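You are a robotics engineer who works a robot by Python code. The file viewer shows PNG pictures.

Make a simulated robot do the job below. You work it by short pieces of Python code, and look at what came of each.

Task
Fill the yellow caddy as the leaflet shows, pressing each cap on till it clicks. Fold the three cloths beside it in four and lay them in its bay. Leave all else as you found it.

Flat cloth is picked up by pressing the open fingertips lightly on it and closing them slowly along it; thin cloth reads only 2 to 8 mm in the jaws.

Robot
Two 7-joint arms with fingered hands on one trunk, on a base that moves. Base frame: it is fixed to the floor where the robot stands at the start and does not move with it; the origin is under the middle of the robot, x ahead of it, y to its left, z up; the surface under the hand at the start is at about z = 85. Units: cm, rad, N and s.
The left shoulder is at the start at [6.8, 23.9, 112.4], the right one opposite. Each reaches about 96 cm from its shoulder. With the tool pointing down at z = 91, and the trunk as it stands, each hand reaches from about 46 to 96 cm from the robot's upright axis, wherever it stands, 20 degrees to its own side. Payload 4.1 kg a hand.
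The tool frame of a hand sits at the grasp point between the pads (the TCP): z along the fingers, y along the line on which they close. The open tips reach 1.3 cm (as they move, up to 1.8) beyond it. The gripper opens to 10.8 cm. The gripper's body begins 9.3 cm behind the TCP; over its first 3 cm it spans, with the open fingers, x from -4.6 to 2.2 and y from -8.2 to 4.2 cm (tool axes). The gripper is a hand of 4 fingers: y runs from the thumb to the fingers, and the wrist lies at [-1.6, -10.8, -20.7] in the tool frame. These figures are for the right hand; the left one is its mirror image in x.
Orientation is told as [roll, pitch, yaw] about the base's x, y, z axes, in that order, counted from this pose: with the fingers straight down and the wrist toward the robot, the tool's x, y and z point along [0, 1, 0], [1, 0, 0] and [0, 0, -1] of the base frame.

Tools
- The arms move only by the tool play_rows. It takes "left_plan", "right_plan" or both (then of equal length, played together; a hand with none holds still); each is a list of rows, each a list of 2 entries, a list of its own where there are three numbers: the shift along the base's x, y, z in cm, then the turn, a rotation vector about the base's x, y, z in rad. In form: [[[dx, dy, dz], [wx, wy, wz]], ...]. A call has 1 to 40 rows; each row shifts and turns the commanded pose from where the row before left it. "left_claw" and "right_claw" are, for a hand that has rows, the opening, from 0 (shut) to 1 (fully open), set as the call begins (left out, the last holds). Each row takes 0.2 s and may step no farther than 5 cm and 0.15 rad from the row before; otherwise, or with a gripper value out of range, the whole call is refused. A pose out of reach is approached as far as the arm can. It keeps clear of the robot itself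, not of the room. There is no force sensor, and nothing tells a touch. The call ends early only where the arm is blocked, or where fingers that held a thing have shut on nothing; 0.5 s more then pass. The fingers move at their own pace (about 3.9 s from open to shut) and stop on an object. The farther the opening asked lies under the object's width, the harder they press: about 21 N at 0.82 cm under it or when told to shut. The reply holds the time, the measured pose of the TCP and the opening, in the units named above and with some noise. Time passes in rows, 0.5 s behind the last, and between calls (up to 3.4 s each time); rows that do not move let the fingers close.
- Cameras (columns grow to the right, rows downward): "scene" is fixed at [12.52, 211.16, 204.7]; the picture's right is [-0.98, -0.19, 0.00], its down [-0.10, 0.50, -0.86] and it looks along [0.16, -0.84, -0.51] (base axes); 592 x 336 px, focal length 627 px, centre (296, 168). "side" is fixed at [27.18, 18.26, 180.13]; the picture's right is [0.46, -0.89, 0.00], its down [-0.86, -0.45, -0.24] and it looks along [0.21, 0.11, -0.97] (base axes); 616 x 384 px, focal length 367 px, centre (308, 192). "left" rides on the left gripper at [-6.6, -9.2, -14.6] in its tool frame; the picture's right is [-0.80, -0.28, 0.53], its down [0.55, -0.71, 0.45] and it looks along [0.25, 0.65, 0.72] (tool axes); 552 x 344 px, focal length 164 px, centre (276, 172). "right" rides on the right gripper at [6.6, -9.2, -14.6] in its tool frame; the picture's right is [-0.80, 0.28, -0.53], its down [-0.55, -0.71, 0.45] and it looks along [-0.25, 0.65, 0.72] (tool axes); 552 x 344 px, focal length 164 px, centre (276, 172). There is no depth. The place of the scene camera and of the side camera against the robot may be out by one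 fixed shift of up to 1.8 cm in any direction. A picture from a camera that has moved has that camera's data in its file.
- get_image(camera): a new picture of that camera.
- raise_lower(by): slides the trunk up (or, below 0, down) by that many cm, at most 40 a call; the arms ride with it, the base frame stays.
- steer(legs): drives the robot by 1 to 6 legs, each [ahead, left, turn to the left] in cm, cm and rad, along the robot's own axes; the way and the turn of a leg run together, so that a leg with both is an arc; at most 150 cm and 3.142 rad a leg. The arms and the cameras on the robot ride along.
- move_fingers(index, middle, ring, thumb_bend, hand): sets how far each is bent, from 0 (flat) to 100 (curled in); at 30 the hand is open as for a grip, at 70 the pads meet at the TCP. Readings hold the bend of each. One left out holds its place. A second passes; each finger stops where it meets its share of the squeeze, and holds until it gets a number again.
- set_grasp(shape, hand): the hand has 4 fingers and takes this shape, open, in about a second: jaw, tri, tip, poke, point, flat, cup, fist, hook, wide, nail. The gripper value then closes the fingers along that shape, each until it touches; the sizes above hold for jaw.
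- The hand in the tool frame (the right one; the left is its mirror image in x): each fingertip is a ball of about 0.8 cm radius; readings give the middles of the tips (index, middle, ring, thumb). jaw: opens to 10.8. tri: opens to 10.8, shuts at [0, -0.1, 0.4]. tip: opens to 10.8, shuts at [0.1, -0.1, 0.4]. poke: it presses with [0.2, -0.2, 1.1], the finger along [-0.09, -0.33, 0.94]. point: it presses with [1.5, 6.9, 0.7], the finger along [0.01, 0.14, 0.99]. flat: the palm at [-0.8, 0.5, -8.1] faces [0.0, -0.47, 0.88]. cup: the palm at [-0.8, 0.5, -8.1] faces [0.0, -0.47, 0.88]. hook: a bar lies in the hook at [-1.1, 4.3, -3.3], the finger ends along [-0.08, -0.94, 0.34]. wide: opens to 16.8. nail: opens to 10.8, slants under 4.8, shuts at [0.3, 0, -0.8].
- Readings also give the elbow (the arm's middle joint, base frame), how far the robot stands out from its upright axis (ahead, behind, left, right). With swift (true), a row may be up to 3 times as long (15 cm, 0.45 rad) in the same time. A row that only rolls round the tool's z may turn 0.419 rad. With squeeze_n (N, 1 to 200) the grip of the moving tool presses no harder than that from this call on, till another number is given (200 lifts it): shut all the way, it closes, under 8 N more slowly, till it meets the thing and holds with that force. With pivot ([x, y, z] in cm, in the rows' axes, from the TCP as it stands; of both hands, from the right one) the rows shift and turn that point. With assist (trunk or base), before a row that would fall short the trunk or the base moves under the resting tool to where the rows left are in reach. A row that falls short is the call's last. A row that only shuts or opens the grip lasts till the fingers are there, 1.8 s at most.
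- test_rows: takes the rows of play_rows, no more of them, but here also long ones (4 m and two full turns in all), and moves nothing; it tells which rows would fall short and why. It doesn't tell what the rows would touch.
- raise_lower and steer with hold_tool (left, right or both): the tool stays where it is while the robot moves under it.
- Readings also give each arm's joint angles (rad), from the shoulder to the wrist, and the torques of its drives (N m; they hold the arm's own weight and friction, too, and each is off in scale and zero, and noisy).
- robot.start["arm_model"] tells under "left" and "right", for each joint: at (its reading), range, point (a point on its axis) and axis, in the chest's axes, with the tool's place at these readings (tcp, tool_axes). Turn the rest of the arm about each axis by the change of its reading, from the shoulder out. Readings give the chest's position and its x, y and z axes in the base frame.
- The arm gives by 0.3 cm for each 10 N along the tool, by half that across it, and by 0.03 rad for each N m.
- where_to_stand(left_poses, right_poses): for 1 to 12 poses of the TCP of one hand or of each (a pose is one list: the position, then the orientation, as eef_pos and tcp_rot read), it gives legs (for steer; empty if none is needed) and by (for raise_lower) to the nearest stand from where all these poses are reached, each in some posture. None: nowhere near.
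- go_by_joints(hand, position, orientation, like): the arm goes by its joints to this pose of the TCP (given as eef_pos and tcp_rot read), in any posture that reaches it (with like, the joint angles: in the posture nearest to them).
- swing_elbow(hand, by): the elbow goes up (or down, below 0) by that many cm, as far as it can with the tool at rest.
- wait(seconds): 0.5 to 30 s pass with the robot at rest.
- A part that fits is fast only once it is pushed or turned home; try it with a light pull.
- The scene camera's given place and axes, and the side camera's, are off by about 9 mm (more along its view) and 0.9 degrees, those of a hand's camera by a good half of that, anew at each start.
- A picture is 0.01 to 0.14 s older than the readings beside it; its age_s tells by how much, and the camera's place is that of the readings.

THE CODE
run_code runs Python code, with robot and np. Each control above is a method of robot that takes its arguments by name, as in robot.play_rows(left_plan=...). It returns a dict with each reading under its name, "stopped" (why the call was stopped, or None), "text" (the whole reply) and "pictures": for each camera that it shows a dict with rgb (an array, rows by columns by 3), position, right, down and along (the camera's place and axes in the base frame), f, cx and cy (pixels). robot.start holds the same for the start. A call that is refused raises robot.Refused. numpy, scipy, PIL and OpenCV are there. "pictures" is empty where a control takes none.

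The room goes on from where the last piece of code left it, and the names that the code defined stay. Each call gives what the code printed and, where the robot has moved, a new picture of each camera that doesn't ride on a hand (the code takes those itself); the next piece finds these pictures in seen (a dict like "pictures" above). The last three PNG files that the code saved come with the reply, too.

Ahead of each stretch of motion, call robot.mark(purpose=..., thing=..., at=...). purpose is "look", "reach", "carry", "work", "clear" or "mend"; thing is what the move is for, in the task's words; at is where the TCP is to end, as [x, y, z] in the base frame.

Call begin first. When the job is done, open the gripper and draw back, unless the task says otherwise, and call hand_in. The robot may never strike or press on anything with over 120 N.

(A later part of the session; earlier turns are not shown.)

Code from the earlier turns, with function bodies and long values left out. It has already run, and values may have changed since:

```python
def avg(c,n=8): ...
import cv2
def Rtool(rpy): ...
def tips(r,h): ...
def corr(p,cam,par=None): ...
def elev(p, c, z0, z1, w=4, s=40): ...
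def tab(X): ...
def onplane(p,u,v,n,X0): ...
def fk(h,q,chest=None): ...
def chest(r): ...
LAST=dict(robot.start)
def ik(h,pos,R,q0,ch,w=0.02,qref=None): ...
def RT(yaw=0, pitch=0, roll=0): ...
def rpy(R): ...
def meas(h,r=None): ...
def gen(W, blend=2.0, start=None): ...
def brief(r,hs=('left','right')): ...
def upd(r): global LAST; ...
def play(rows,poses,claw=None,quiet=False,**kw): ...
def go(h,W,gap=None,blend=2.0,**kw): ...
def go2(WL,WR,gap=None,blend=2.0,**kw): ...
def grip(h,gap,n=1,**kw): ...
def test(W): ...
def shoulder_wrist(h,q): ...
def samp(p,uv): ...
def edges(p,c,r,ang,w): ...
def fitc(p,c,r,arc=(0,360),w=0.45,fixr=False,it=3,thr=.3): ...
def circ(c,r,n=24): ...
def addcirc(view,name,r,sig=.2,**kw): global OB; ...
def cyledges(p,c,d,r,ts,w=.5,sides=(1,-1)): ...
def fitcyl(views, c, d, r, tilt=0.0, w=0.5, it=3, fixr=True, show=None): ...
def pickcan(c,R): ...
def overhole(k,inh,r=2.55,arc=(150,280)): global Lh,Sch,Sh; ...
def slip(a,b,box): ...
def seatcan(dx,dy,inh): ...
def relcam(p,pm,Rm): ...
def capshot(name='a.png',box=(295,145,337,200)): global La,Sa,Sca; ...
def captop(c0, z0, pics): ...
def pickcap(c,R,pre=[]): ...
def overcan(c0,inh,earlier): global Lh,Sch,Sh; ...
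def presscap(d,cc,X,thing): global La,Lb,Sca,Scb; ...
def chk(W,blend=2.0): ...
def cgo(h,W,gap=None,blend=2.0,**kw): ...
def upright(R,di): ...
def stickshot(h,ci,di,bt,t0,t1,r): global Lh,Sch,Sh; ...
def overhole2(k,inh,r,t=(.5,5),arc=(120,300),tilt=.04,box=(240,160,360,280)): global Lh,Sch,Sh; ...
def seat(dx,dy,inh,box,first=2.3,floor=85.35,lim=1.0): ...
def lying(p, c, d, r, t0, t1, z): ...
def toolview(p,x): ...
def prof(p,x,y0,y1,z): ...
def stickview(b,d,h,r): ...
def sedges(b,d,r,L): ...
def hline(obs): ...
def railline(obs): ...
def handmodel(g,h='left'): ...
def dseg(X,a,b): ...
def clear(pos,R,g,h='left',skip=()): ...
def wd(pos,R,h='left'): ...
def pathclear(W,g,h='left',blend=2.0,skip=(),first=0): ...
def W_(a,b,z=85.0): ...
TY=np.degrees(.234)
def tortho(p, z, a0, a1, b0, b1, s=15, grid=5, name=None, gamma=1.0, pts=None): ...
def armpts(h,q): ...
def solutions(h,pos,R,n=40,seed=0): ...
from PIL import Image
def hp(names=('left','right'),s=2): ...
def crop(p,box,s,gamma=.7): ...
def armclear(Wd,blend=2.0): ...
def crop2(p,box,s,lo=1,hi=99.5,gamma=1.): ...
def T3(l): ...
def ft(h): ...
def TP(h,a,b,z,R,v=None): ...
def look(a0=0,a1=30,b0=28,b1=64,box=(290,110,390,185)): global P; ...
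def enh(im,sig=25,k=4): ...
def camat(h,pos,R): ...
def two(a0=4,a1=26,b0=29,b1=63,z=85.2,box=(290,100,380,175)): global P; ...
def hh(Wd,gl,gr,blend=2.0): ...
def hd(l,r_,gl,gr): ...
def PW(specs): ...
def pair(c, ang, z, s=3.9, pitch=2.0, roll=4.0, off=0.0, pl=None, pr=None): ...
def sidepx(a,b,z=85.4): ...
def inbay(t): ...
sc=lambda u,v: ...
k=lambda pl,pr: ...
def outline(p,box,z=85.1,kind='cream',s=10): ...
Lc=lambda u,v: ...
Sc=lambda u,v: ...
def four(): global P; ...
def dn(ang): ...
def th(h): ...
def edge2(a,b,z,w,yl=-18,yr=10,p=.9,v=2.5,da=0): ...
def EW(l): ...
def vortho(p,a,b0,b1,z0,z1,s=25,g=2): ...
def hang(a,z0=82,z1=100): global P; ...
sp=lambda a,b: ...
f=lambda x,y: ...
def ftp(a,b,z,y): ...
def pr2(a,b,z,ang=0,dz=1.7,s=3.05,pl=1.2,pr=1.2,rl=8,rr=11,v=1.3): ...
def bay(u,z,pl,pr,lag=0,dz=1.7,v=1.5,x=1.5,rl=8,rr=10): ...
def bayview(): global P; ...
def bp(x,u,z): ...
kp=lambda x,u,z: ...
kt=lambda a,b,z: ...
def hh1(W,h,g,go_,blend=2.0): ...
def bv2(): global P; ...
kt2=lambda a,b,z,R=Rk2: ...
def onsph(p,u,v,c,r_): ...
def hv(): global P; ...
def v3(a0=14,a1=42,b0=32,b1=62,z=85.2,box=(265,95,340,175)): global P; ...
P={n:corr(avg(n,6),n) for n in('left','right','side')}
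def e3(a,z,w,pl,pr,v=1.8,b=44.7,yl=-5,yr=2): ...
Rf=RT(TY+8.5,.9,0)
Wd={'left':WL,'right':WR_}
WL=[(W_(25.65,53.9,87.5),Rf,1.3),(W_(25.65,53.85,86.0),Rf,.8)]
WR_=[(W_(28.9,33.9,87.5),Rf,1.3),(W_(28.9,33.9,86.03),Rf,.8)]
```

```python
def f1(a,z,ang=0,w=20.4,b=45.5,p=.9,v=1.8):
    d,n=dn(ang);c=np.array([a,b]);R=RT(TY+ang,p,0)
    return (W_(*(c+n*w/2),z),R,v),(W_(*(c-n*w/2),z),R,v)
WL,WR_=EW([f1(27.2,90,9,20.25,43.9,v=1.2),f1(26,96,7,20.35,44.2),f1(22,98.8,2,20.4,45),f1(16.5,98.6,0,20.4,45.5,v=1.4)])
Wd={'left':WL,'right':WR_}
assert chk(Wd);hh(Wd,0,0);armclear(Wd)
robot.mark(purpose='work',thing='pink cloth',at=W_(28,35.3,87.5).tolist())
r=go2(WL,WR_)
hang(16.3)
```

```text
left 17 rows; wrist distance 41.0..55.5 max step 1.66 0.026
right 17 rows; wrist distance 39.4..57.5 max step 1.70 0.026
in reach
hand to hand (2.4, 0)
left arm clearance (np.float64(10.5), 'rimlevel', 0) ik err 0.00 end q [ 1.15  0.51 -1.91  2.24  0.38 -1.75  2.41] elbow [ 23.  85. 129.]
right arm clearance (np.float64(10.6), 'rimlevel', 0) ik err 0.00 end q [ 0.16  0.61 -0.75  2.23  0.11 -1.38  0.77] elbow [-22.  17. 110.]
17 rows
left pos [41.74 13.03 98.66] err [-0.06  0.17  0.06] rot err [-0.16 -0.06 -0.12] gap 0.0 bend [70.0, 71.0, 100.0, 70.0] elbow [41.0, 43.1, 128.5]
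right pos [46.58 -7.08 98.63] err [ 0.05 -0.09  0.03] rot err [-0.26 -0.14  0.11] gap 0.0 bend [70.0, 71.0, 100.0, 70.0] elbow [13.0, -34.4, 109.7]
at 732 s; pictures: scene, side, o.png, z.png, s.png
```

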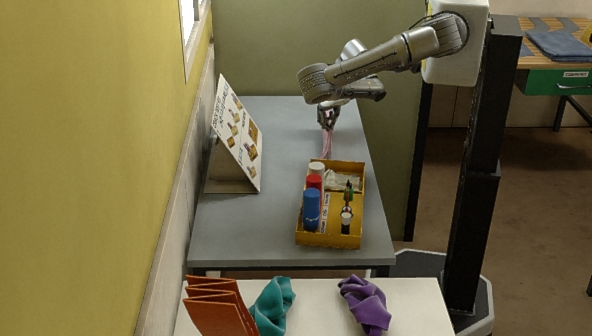

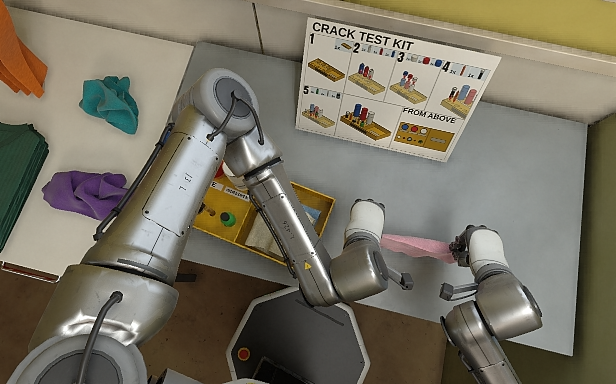

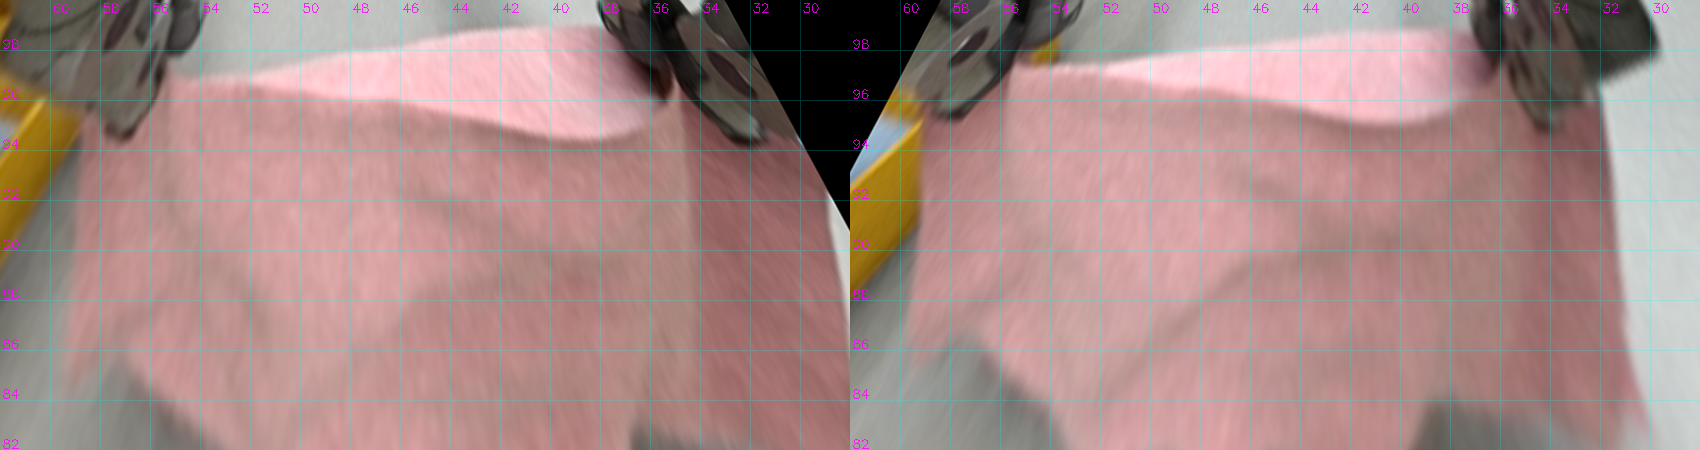

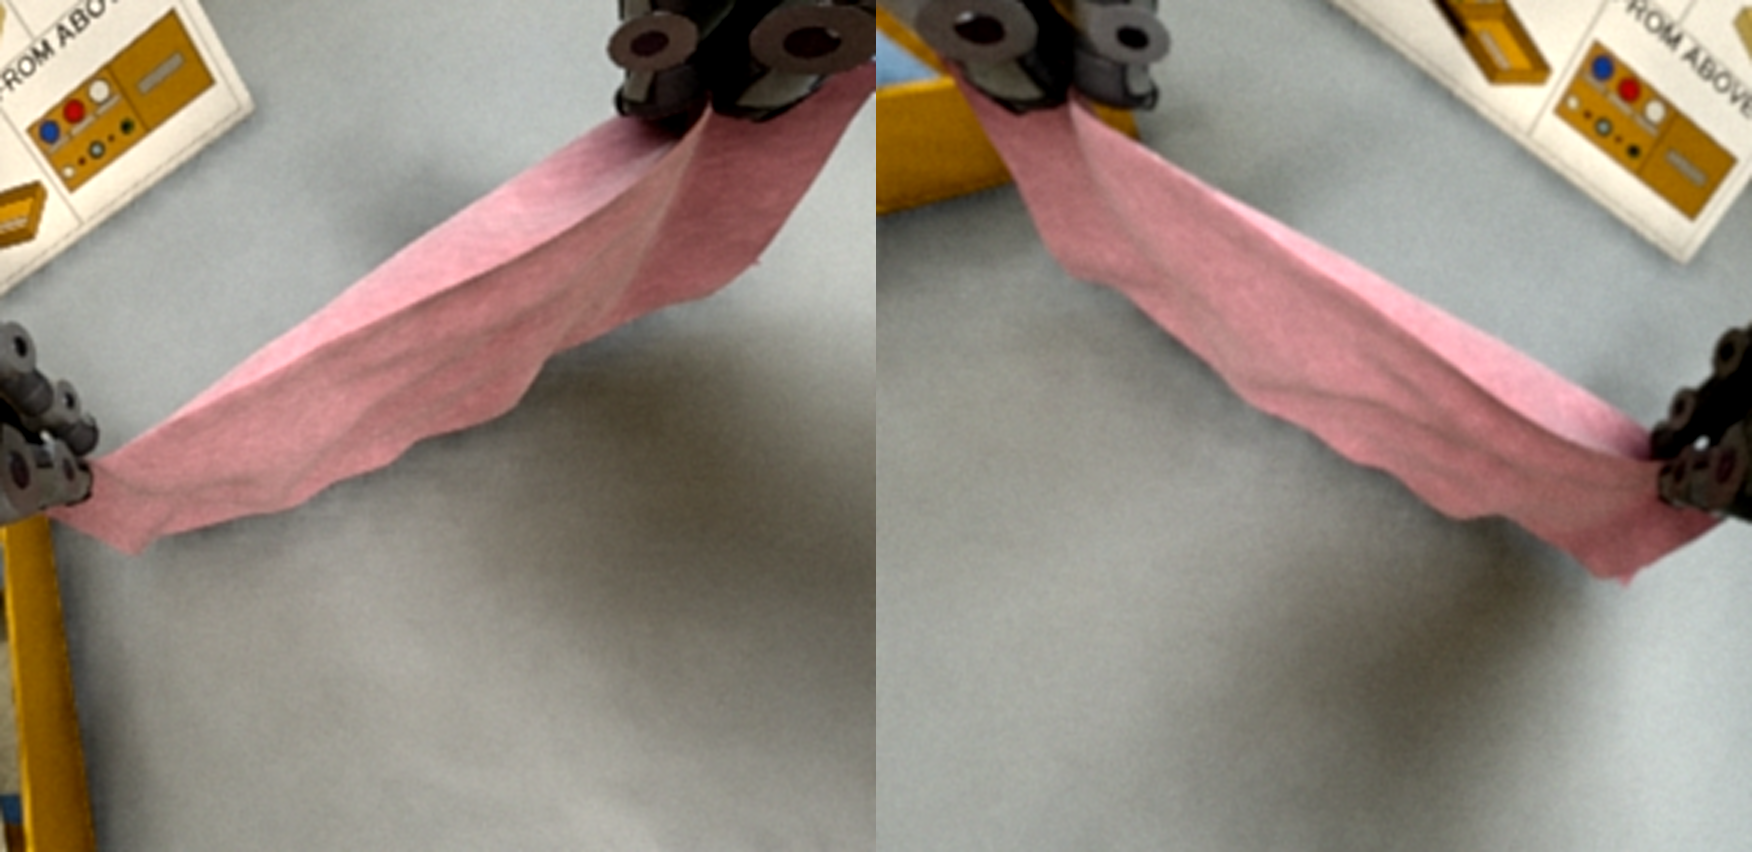

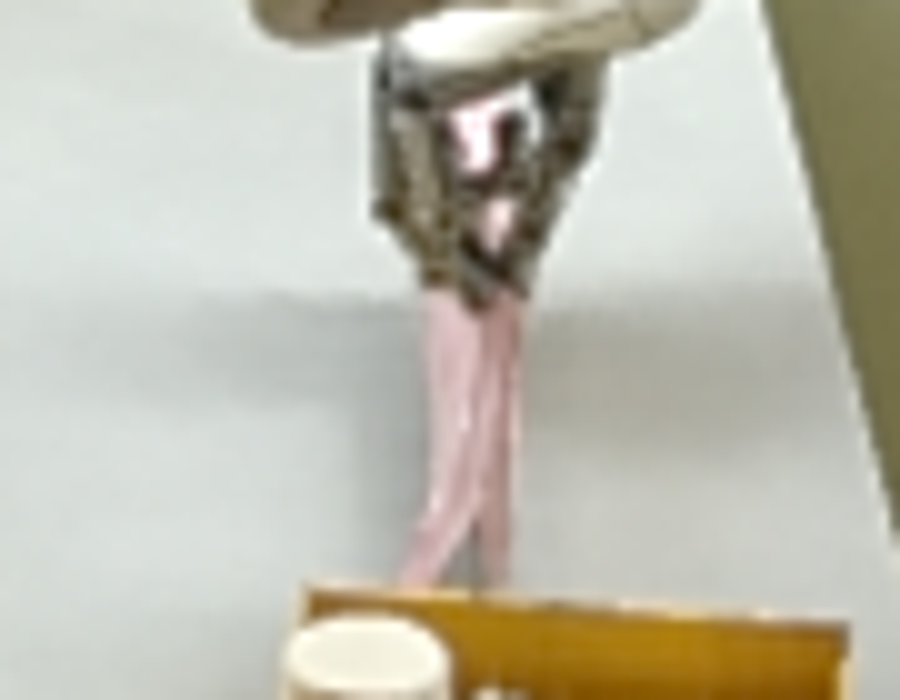

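```python
WL,WR_=EW([f1(19,98.3,v=1.0),f1(21,96.7,v=1.3),f1(24.3,93.5,v=1.6),f1(27.5,90,v=1.5),f1(29.2,87.7,p=5,v=1.0)])
Wd={'left':WL,'right':WR_}
assert chk(Wd,blend=1)
r=go2(WL,WR_,blend=1)
v3(10,36,28,62,85.2,(270,115,350,175))
```

```text
left 15 rows; wrist distance 40.8..54.2 max step 1.53 0.024
right 15 rows; wrist distance 39.2..55.3 max step 1.53 0.024
in reach
15 rows
left pos [54.03 16.07 87.77] err [-0.12  0.27  0.07] rot err [-0.02  0.07 -0.23] gap 0.0 bend [70.0, 71.0, 100.0, 70.0] elbow [39.7, 43.4, 125.9]
right pos [58.9  -4.09 87.71] err [ 0.02 -0.05  0.01] rot err [-0.03  0.13  0.17] gap 0.0 bend [70.0, 71.0, 100.0, 70.0] elbow [18.7, -27.7, 108.2]
at 736 s; pictures: scene, side, o.png, z.png
```

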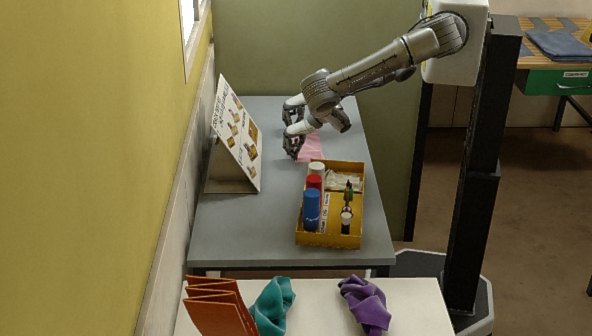

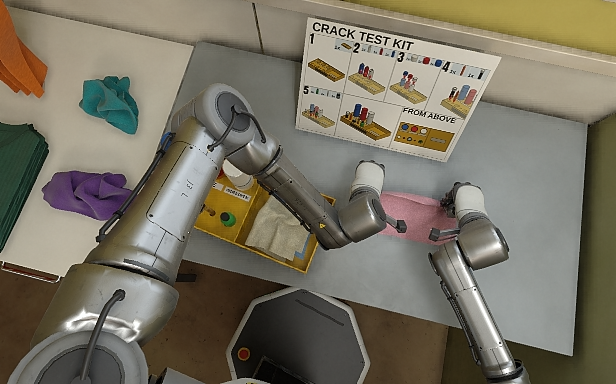

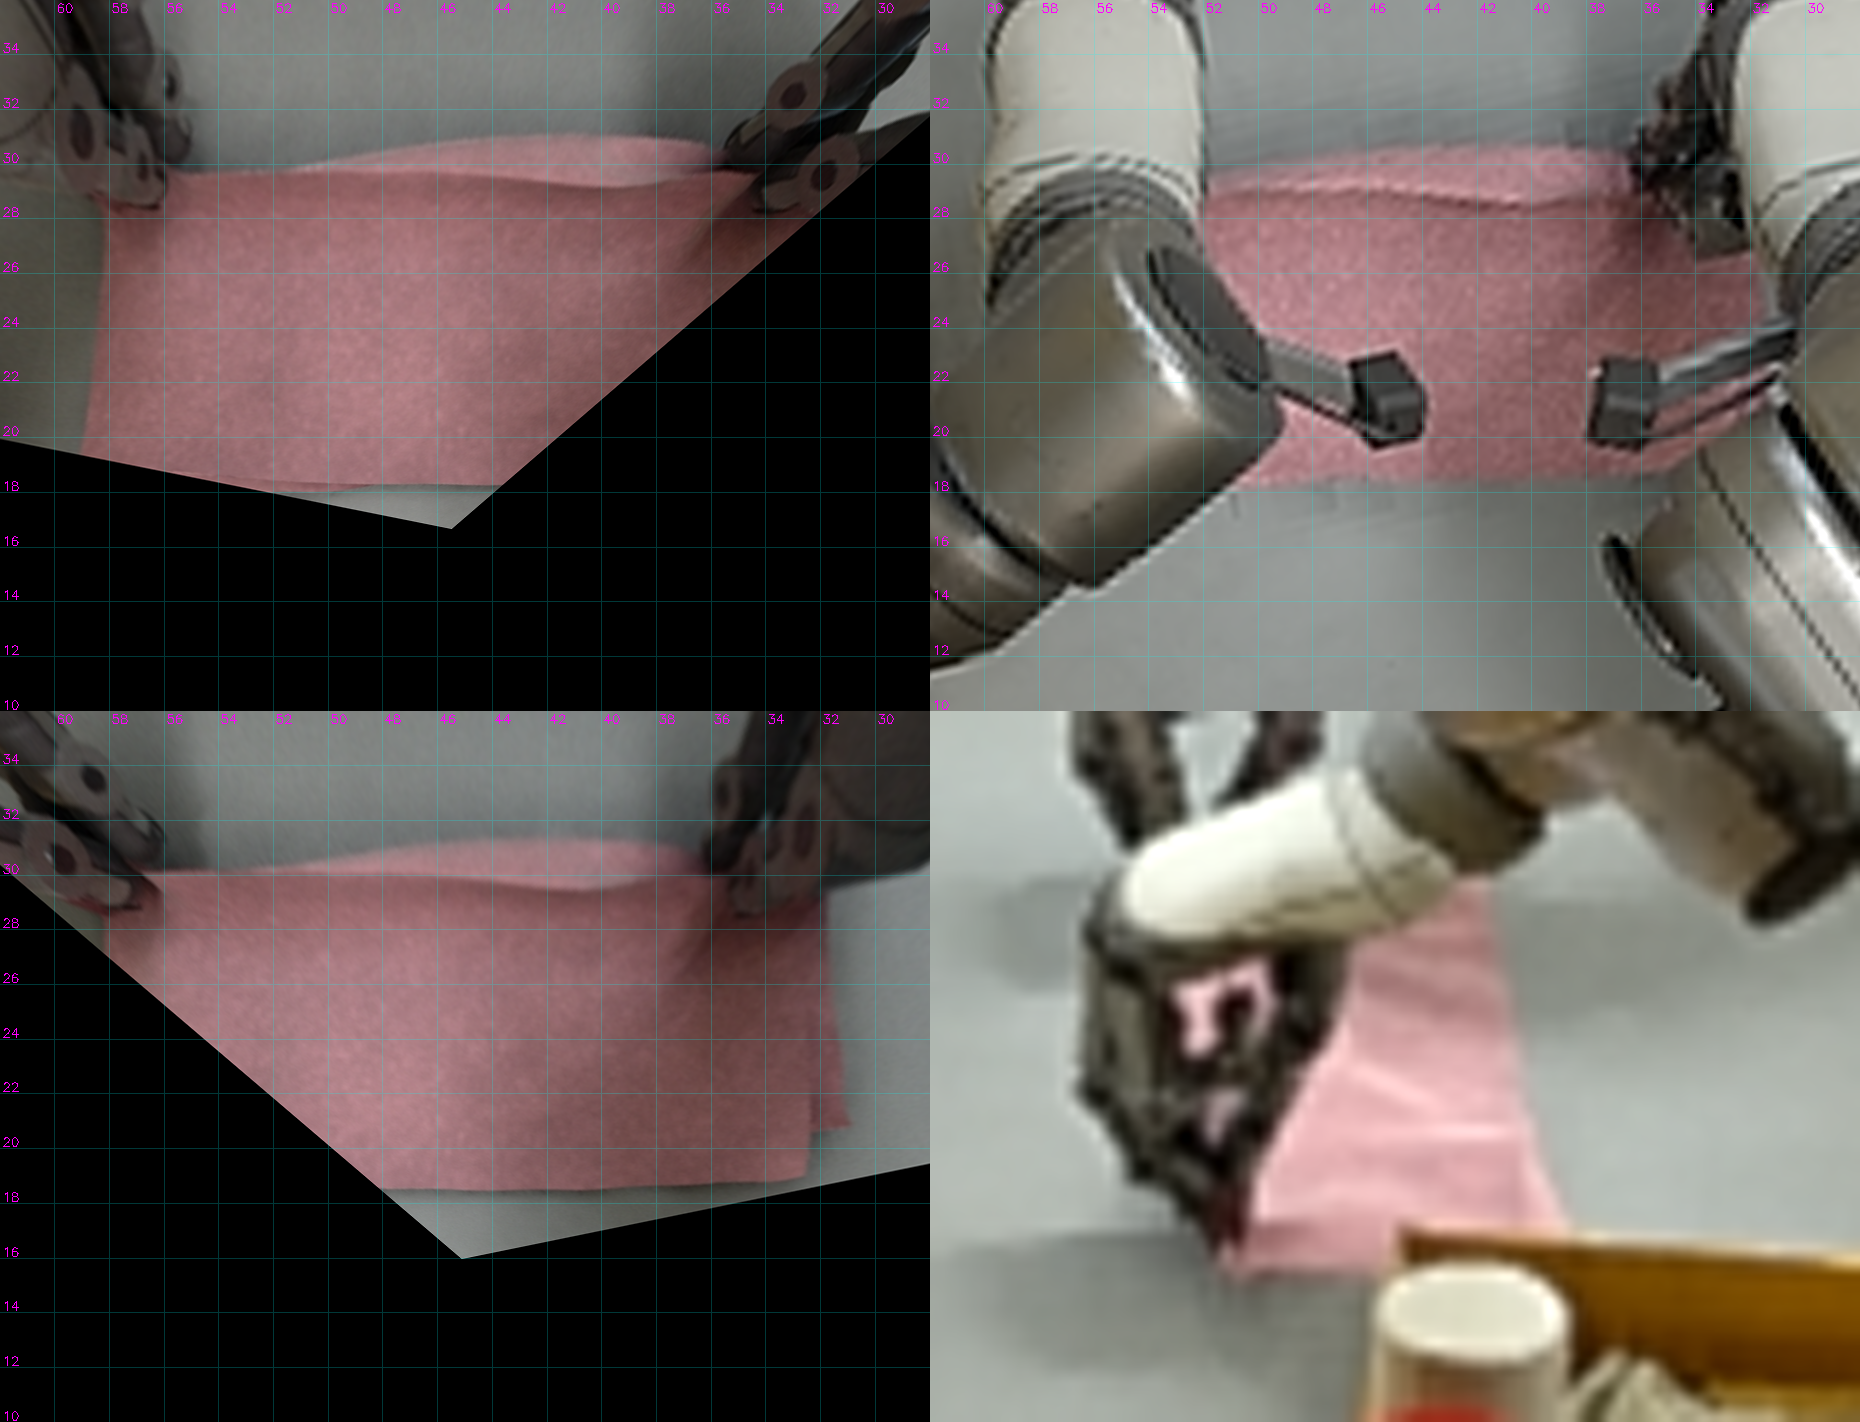

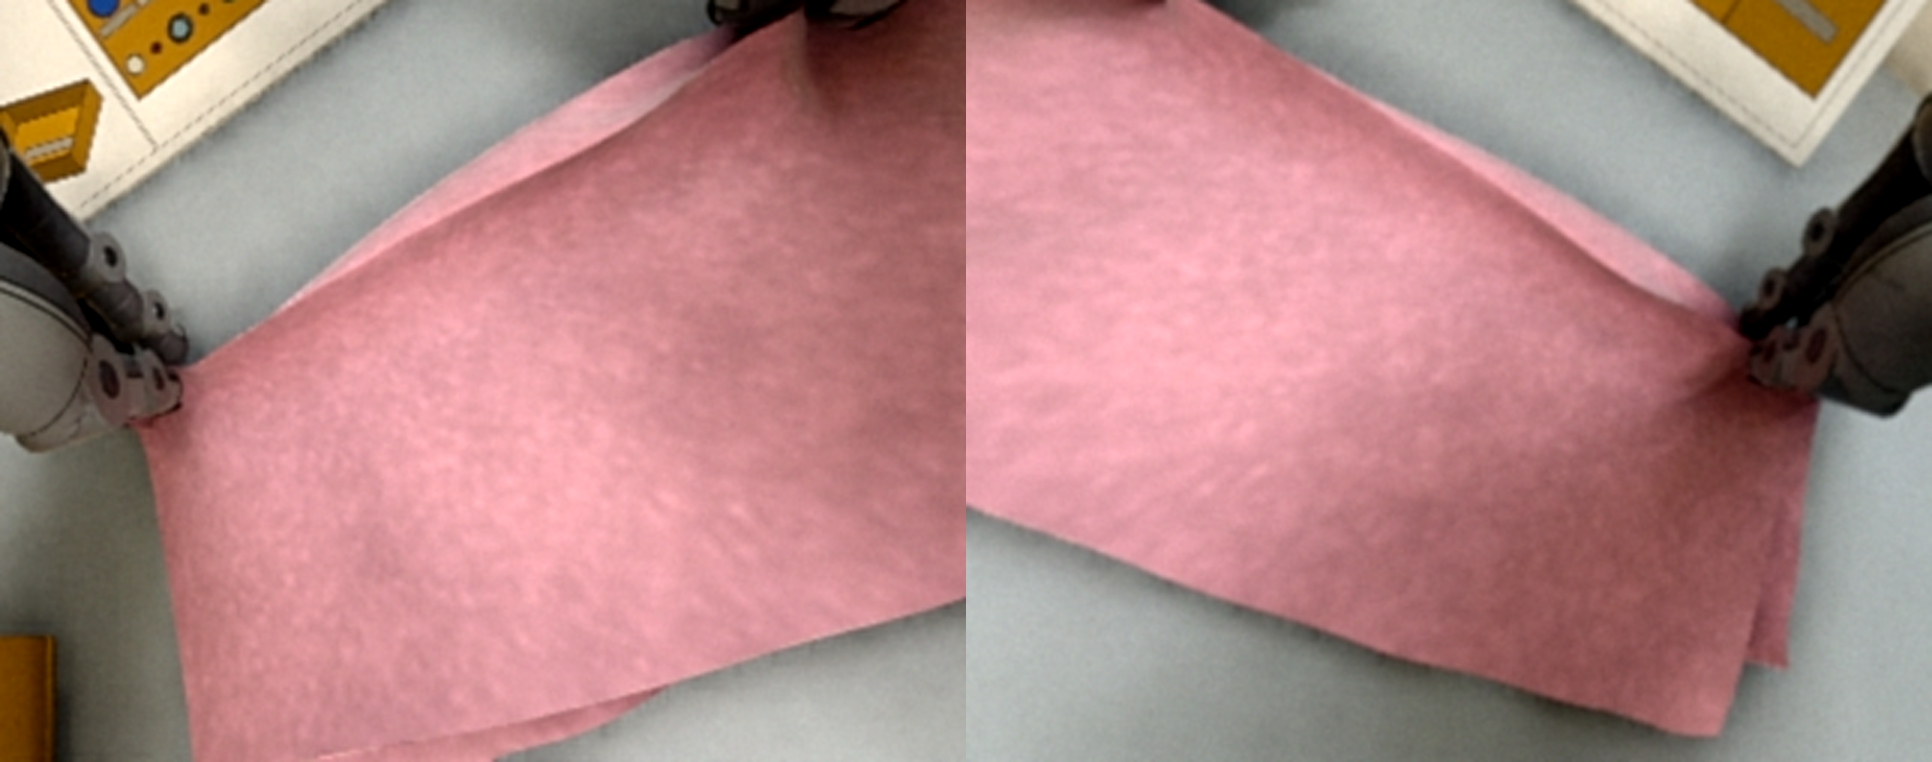

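```python
robot.mark(purpose='clear',thing='pink cloth',at=W_(32.5,35.3,91).tolist())
r=grip(['left','right'],2.2,1)
WL,WR_=EW([f1(30.8,87.5,p=8,v=.7),f1(32.6,87.7,p=8,v=.8),f1(32.5,91,p=4,v=1.5)])
Wd={'left':WL,'right':WR_}
assert chk(Wd,blend=.8);assert pathclear(WL,2.2,'left')>2
r=go2(WL,WR_,blend=.8)
v3(12,38,28,62,85.2,(270,115,350,175))
```

```text
1 rows
left pos [54.07 16.01 87.75] err [-0.08  0.21  0.05] rot err [ 0.11  0.04 -0.22] gap 2.41 bend [62.0, 62.0, 95.0, 62.0] elbow [39.7, 43.3, 125.9]
right pos [58.89 -4.1  87.71] err [ 0.01 -0.06  0.01] rot err [-0.11 -0.01  0.16] gap 2.15 bend [62.0, 62.0, 95.0, 62.0] elbow [18.7, -27.7, 108.1]
left 8 rows; wrist distance 54.2..55.9 max step 1.41 0.030
right 8 rows; wrist distance 55.2..57.4 max step 1.41 0.030
in reach
least clearance ((np.float64(6.25), 'leaflet'), 6)
8 rows
left pos [57.32 16.8  91.02] err [-0.04  0.23  0.02] rot err [-0.28 -0.08 -0.25] gap 2.41 bend [62.0, 62.0, 95.0, 61.0] elbow [40.8, 44.3, 129.1]
right pos [62.07 -3.33 91.04] err [-0.02 -0.05  0.04] rot err [-0.11 -0.04  0.16] gap 2.15 bend [62.0, 62.0, 95.0, 62.0] elbow [22.5, -27.3, 109.8]
at 739 s; pictures: scene, side, o.png, z.png
```

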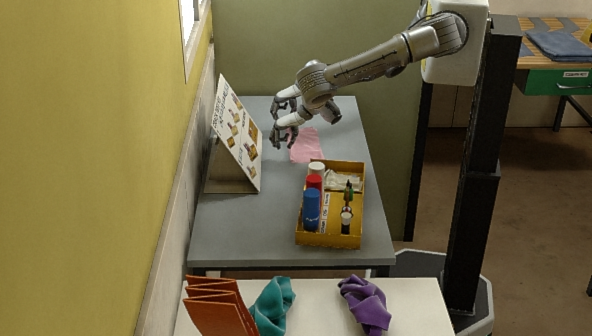

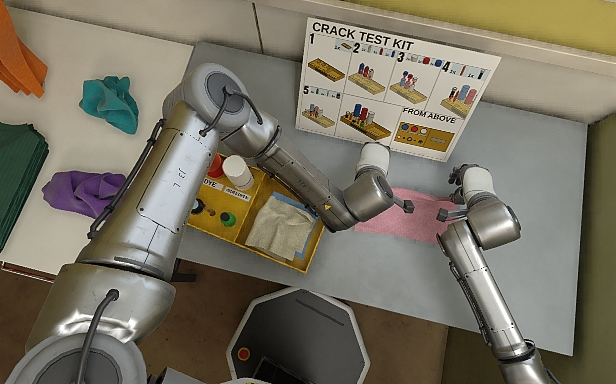

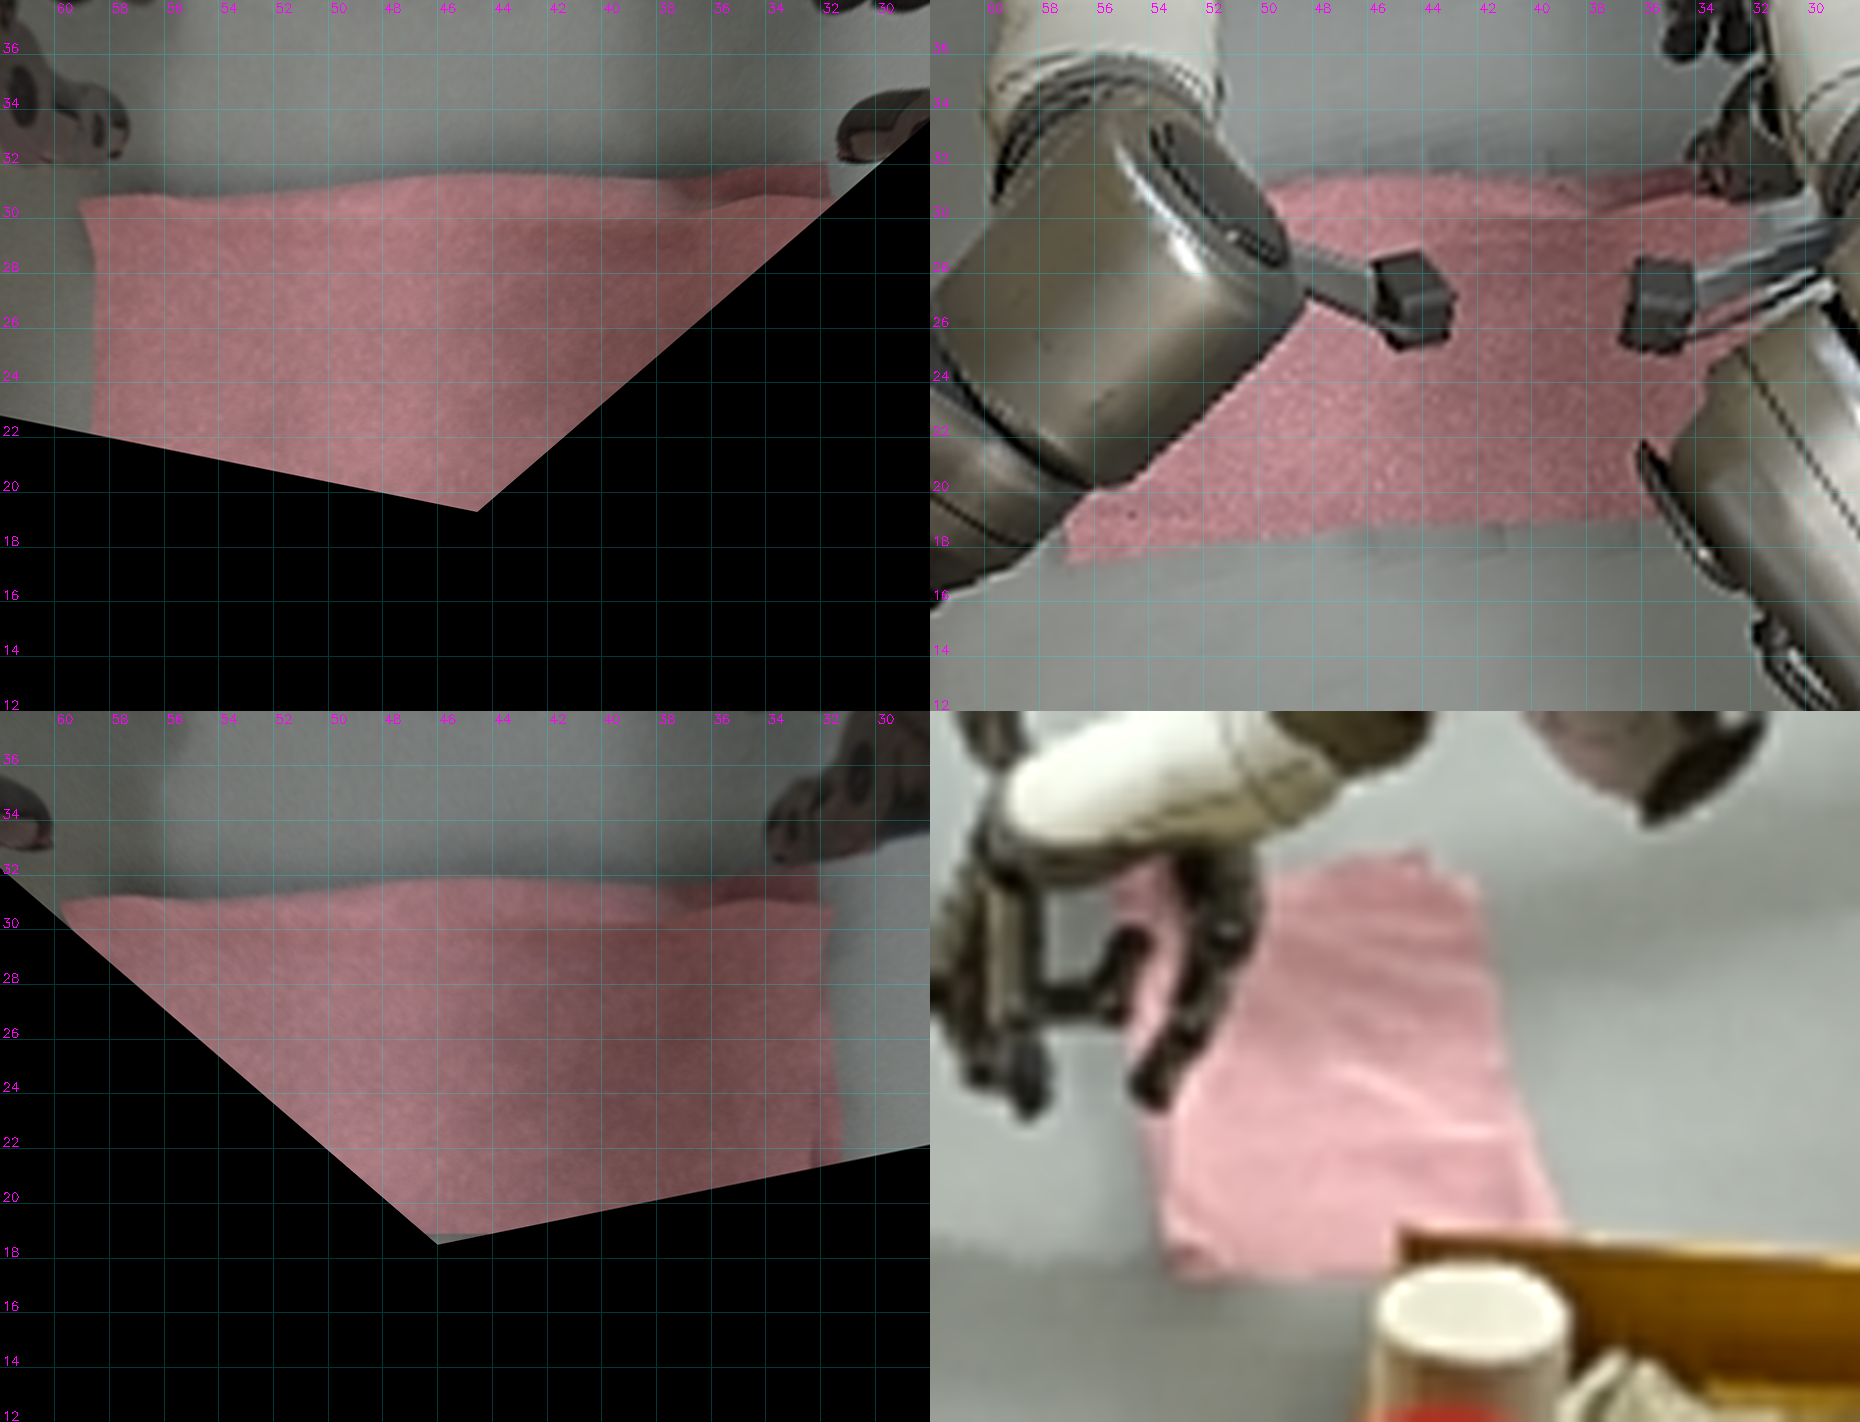

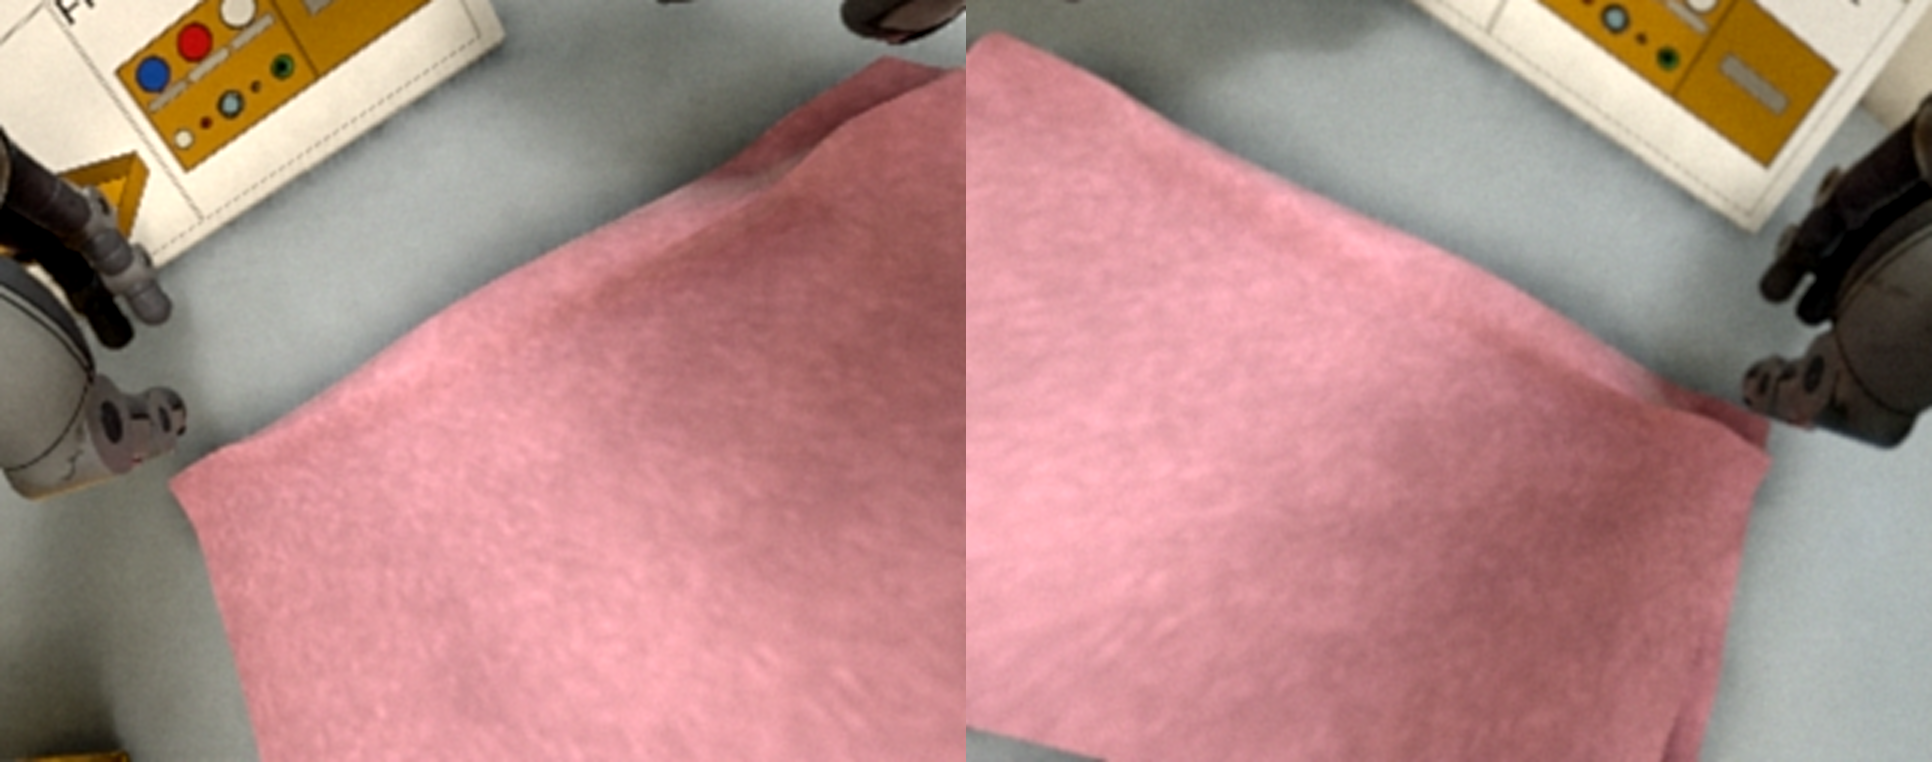

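```python
RR=RT(TY+90,1.2,7);RL=RT(TY-90,1.2,8)
WL=[(W_(26,55,93),RT(TY-35,2,3),2),(W_(21,50,94),RT(TY-72,1.2,7),2),(W_(20.5,45.5,93),RL,1.5)]
WR_=[(W_(32,38.5,92.5),RT(TY+35,2,3),2),(W_(30.5,42.5,92),RT(TY+72,1.2,6),2),(W_(29.3,45.2,90),RR,1.5)]
Wd={'left':WL,'right':WR_}
ok=chk(Wd);hh(Wd,6.4,5.2);armclear(Wd);pathclear(WL,6.4,'left');pathclear(WR_,5.2,'right')
print(wd(W_(29.3,45.2,86.2),RR,'right'),wd(W_(28,45.2,90),RT(TY+90,1.2,11),'right'))
```

```text
left 16 rows; wrist distance 48.0..54.3 max step 1.46 0.117
right 16 rows; wrist distance 56.0..67.6 max step 1.12 0.117
in reach
hand to hand (2.6, 0)
left arm clearance (np.float64(14.9), 'rimlevel', 0) ik err 0.00 end q [ 1.39  0.48 -2.19  1.72 -0.18 -0.36  1.6 ] elbow [ 25.  81. 136.]
right arm clearance (np.float64(9.3), 'partition', 8) ik err 0.00 end q [ 0.87  0.44 -1.04  1.25  1.62 -1.17 -1.08] elbow [  3.  21. 120.]
least clearance ((np.float64(5.56), 'rim'), 6)
least clearance ((np.float64(6.18), 'leaflet'), 0)
69.5 67.8
at 739 s; pictures: scene, side
```

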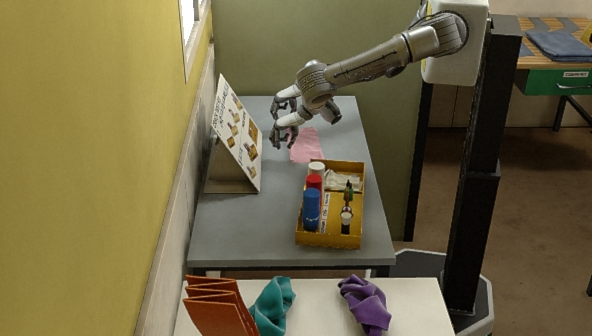

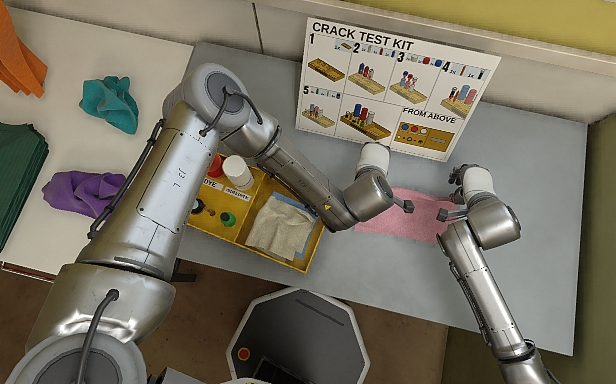

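```python
assert ok
robot.mark(purpose='reach',thing='pink cloth',at=W_(29.3,45.2,86.2).tolist())
r=go2(WL,WR_,gap=(6.4,5.2))
def v4(a0=13,a1=35,b0=28,b1=62,z=85.3,box=(275,110,345,175)):
    global P
    P={n:corr(avg(n,6),n) for n in('left','right','scene','side')};s=930/(b1-b0)
    def enh(im): 
        g=im.astype(np.float32);return np.clip((g-40)*1.6,0,255).astype('uint8')
    a,b,c=[enh(tortho(P[n],z,a0,a1,b0,b1,s,2)) for n in('left','right','side')]
    d=cv2.resize(crop2(P['scene'],box,10,1,99.5),(a.shape[1],a.shape[0]))
    Image.fromarray(np.vstack([np.hstack([a,c]),np.hstack([b,d])])).save('o.png')
    Image.fromarray(np.hstack([crop2(P['left'],(170,110,490,344),3,1,99.5),crop2(P['right'],(60,110,380,344),3,1,99.5)])).save('z.png')
v4()
```

```text
16 rows
left pos [47.99  4.13 93.12] err [-0.06  0.27  0.12] rot err [ 0.28  0.04 -0.01] gap 6.36 bend [47.0, 47.0, 95.0, 46.0] elbow [44.1, 39.6, 136.6]
right pos [56.75  5.6  90.03] err [ 0.07 -0.01  0.03] rot err [-0.08 -0.15  0.01] gap 4.85 bend [51.0, 51.0, 95.0, 52.0] elbow [36.9, -24.2, 121.4]
at 743 s; pictures: scene, side, o.png, z.png
```

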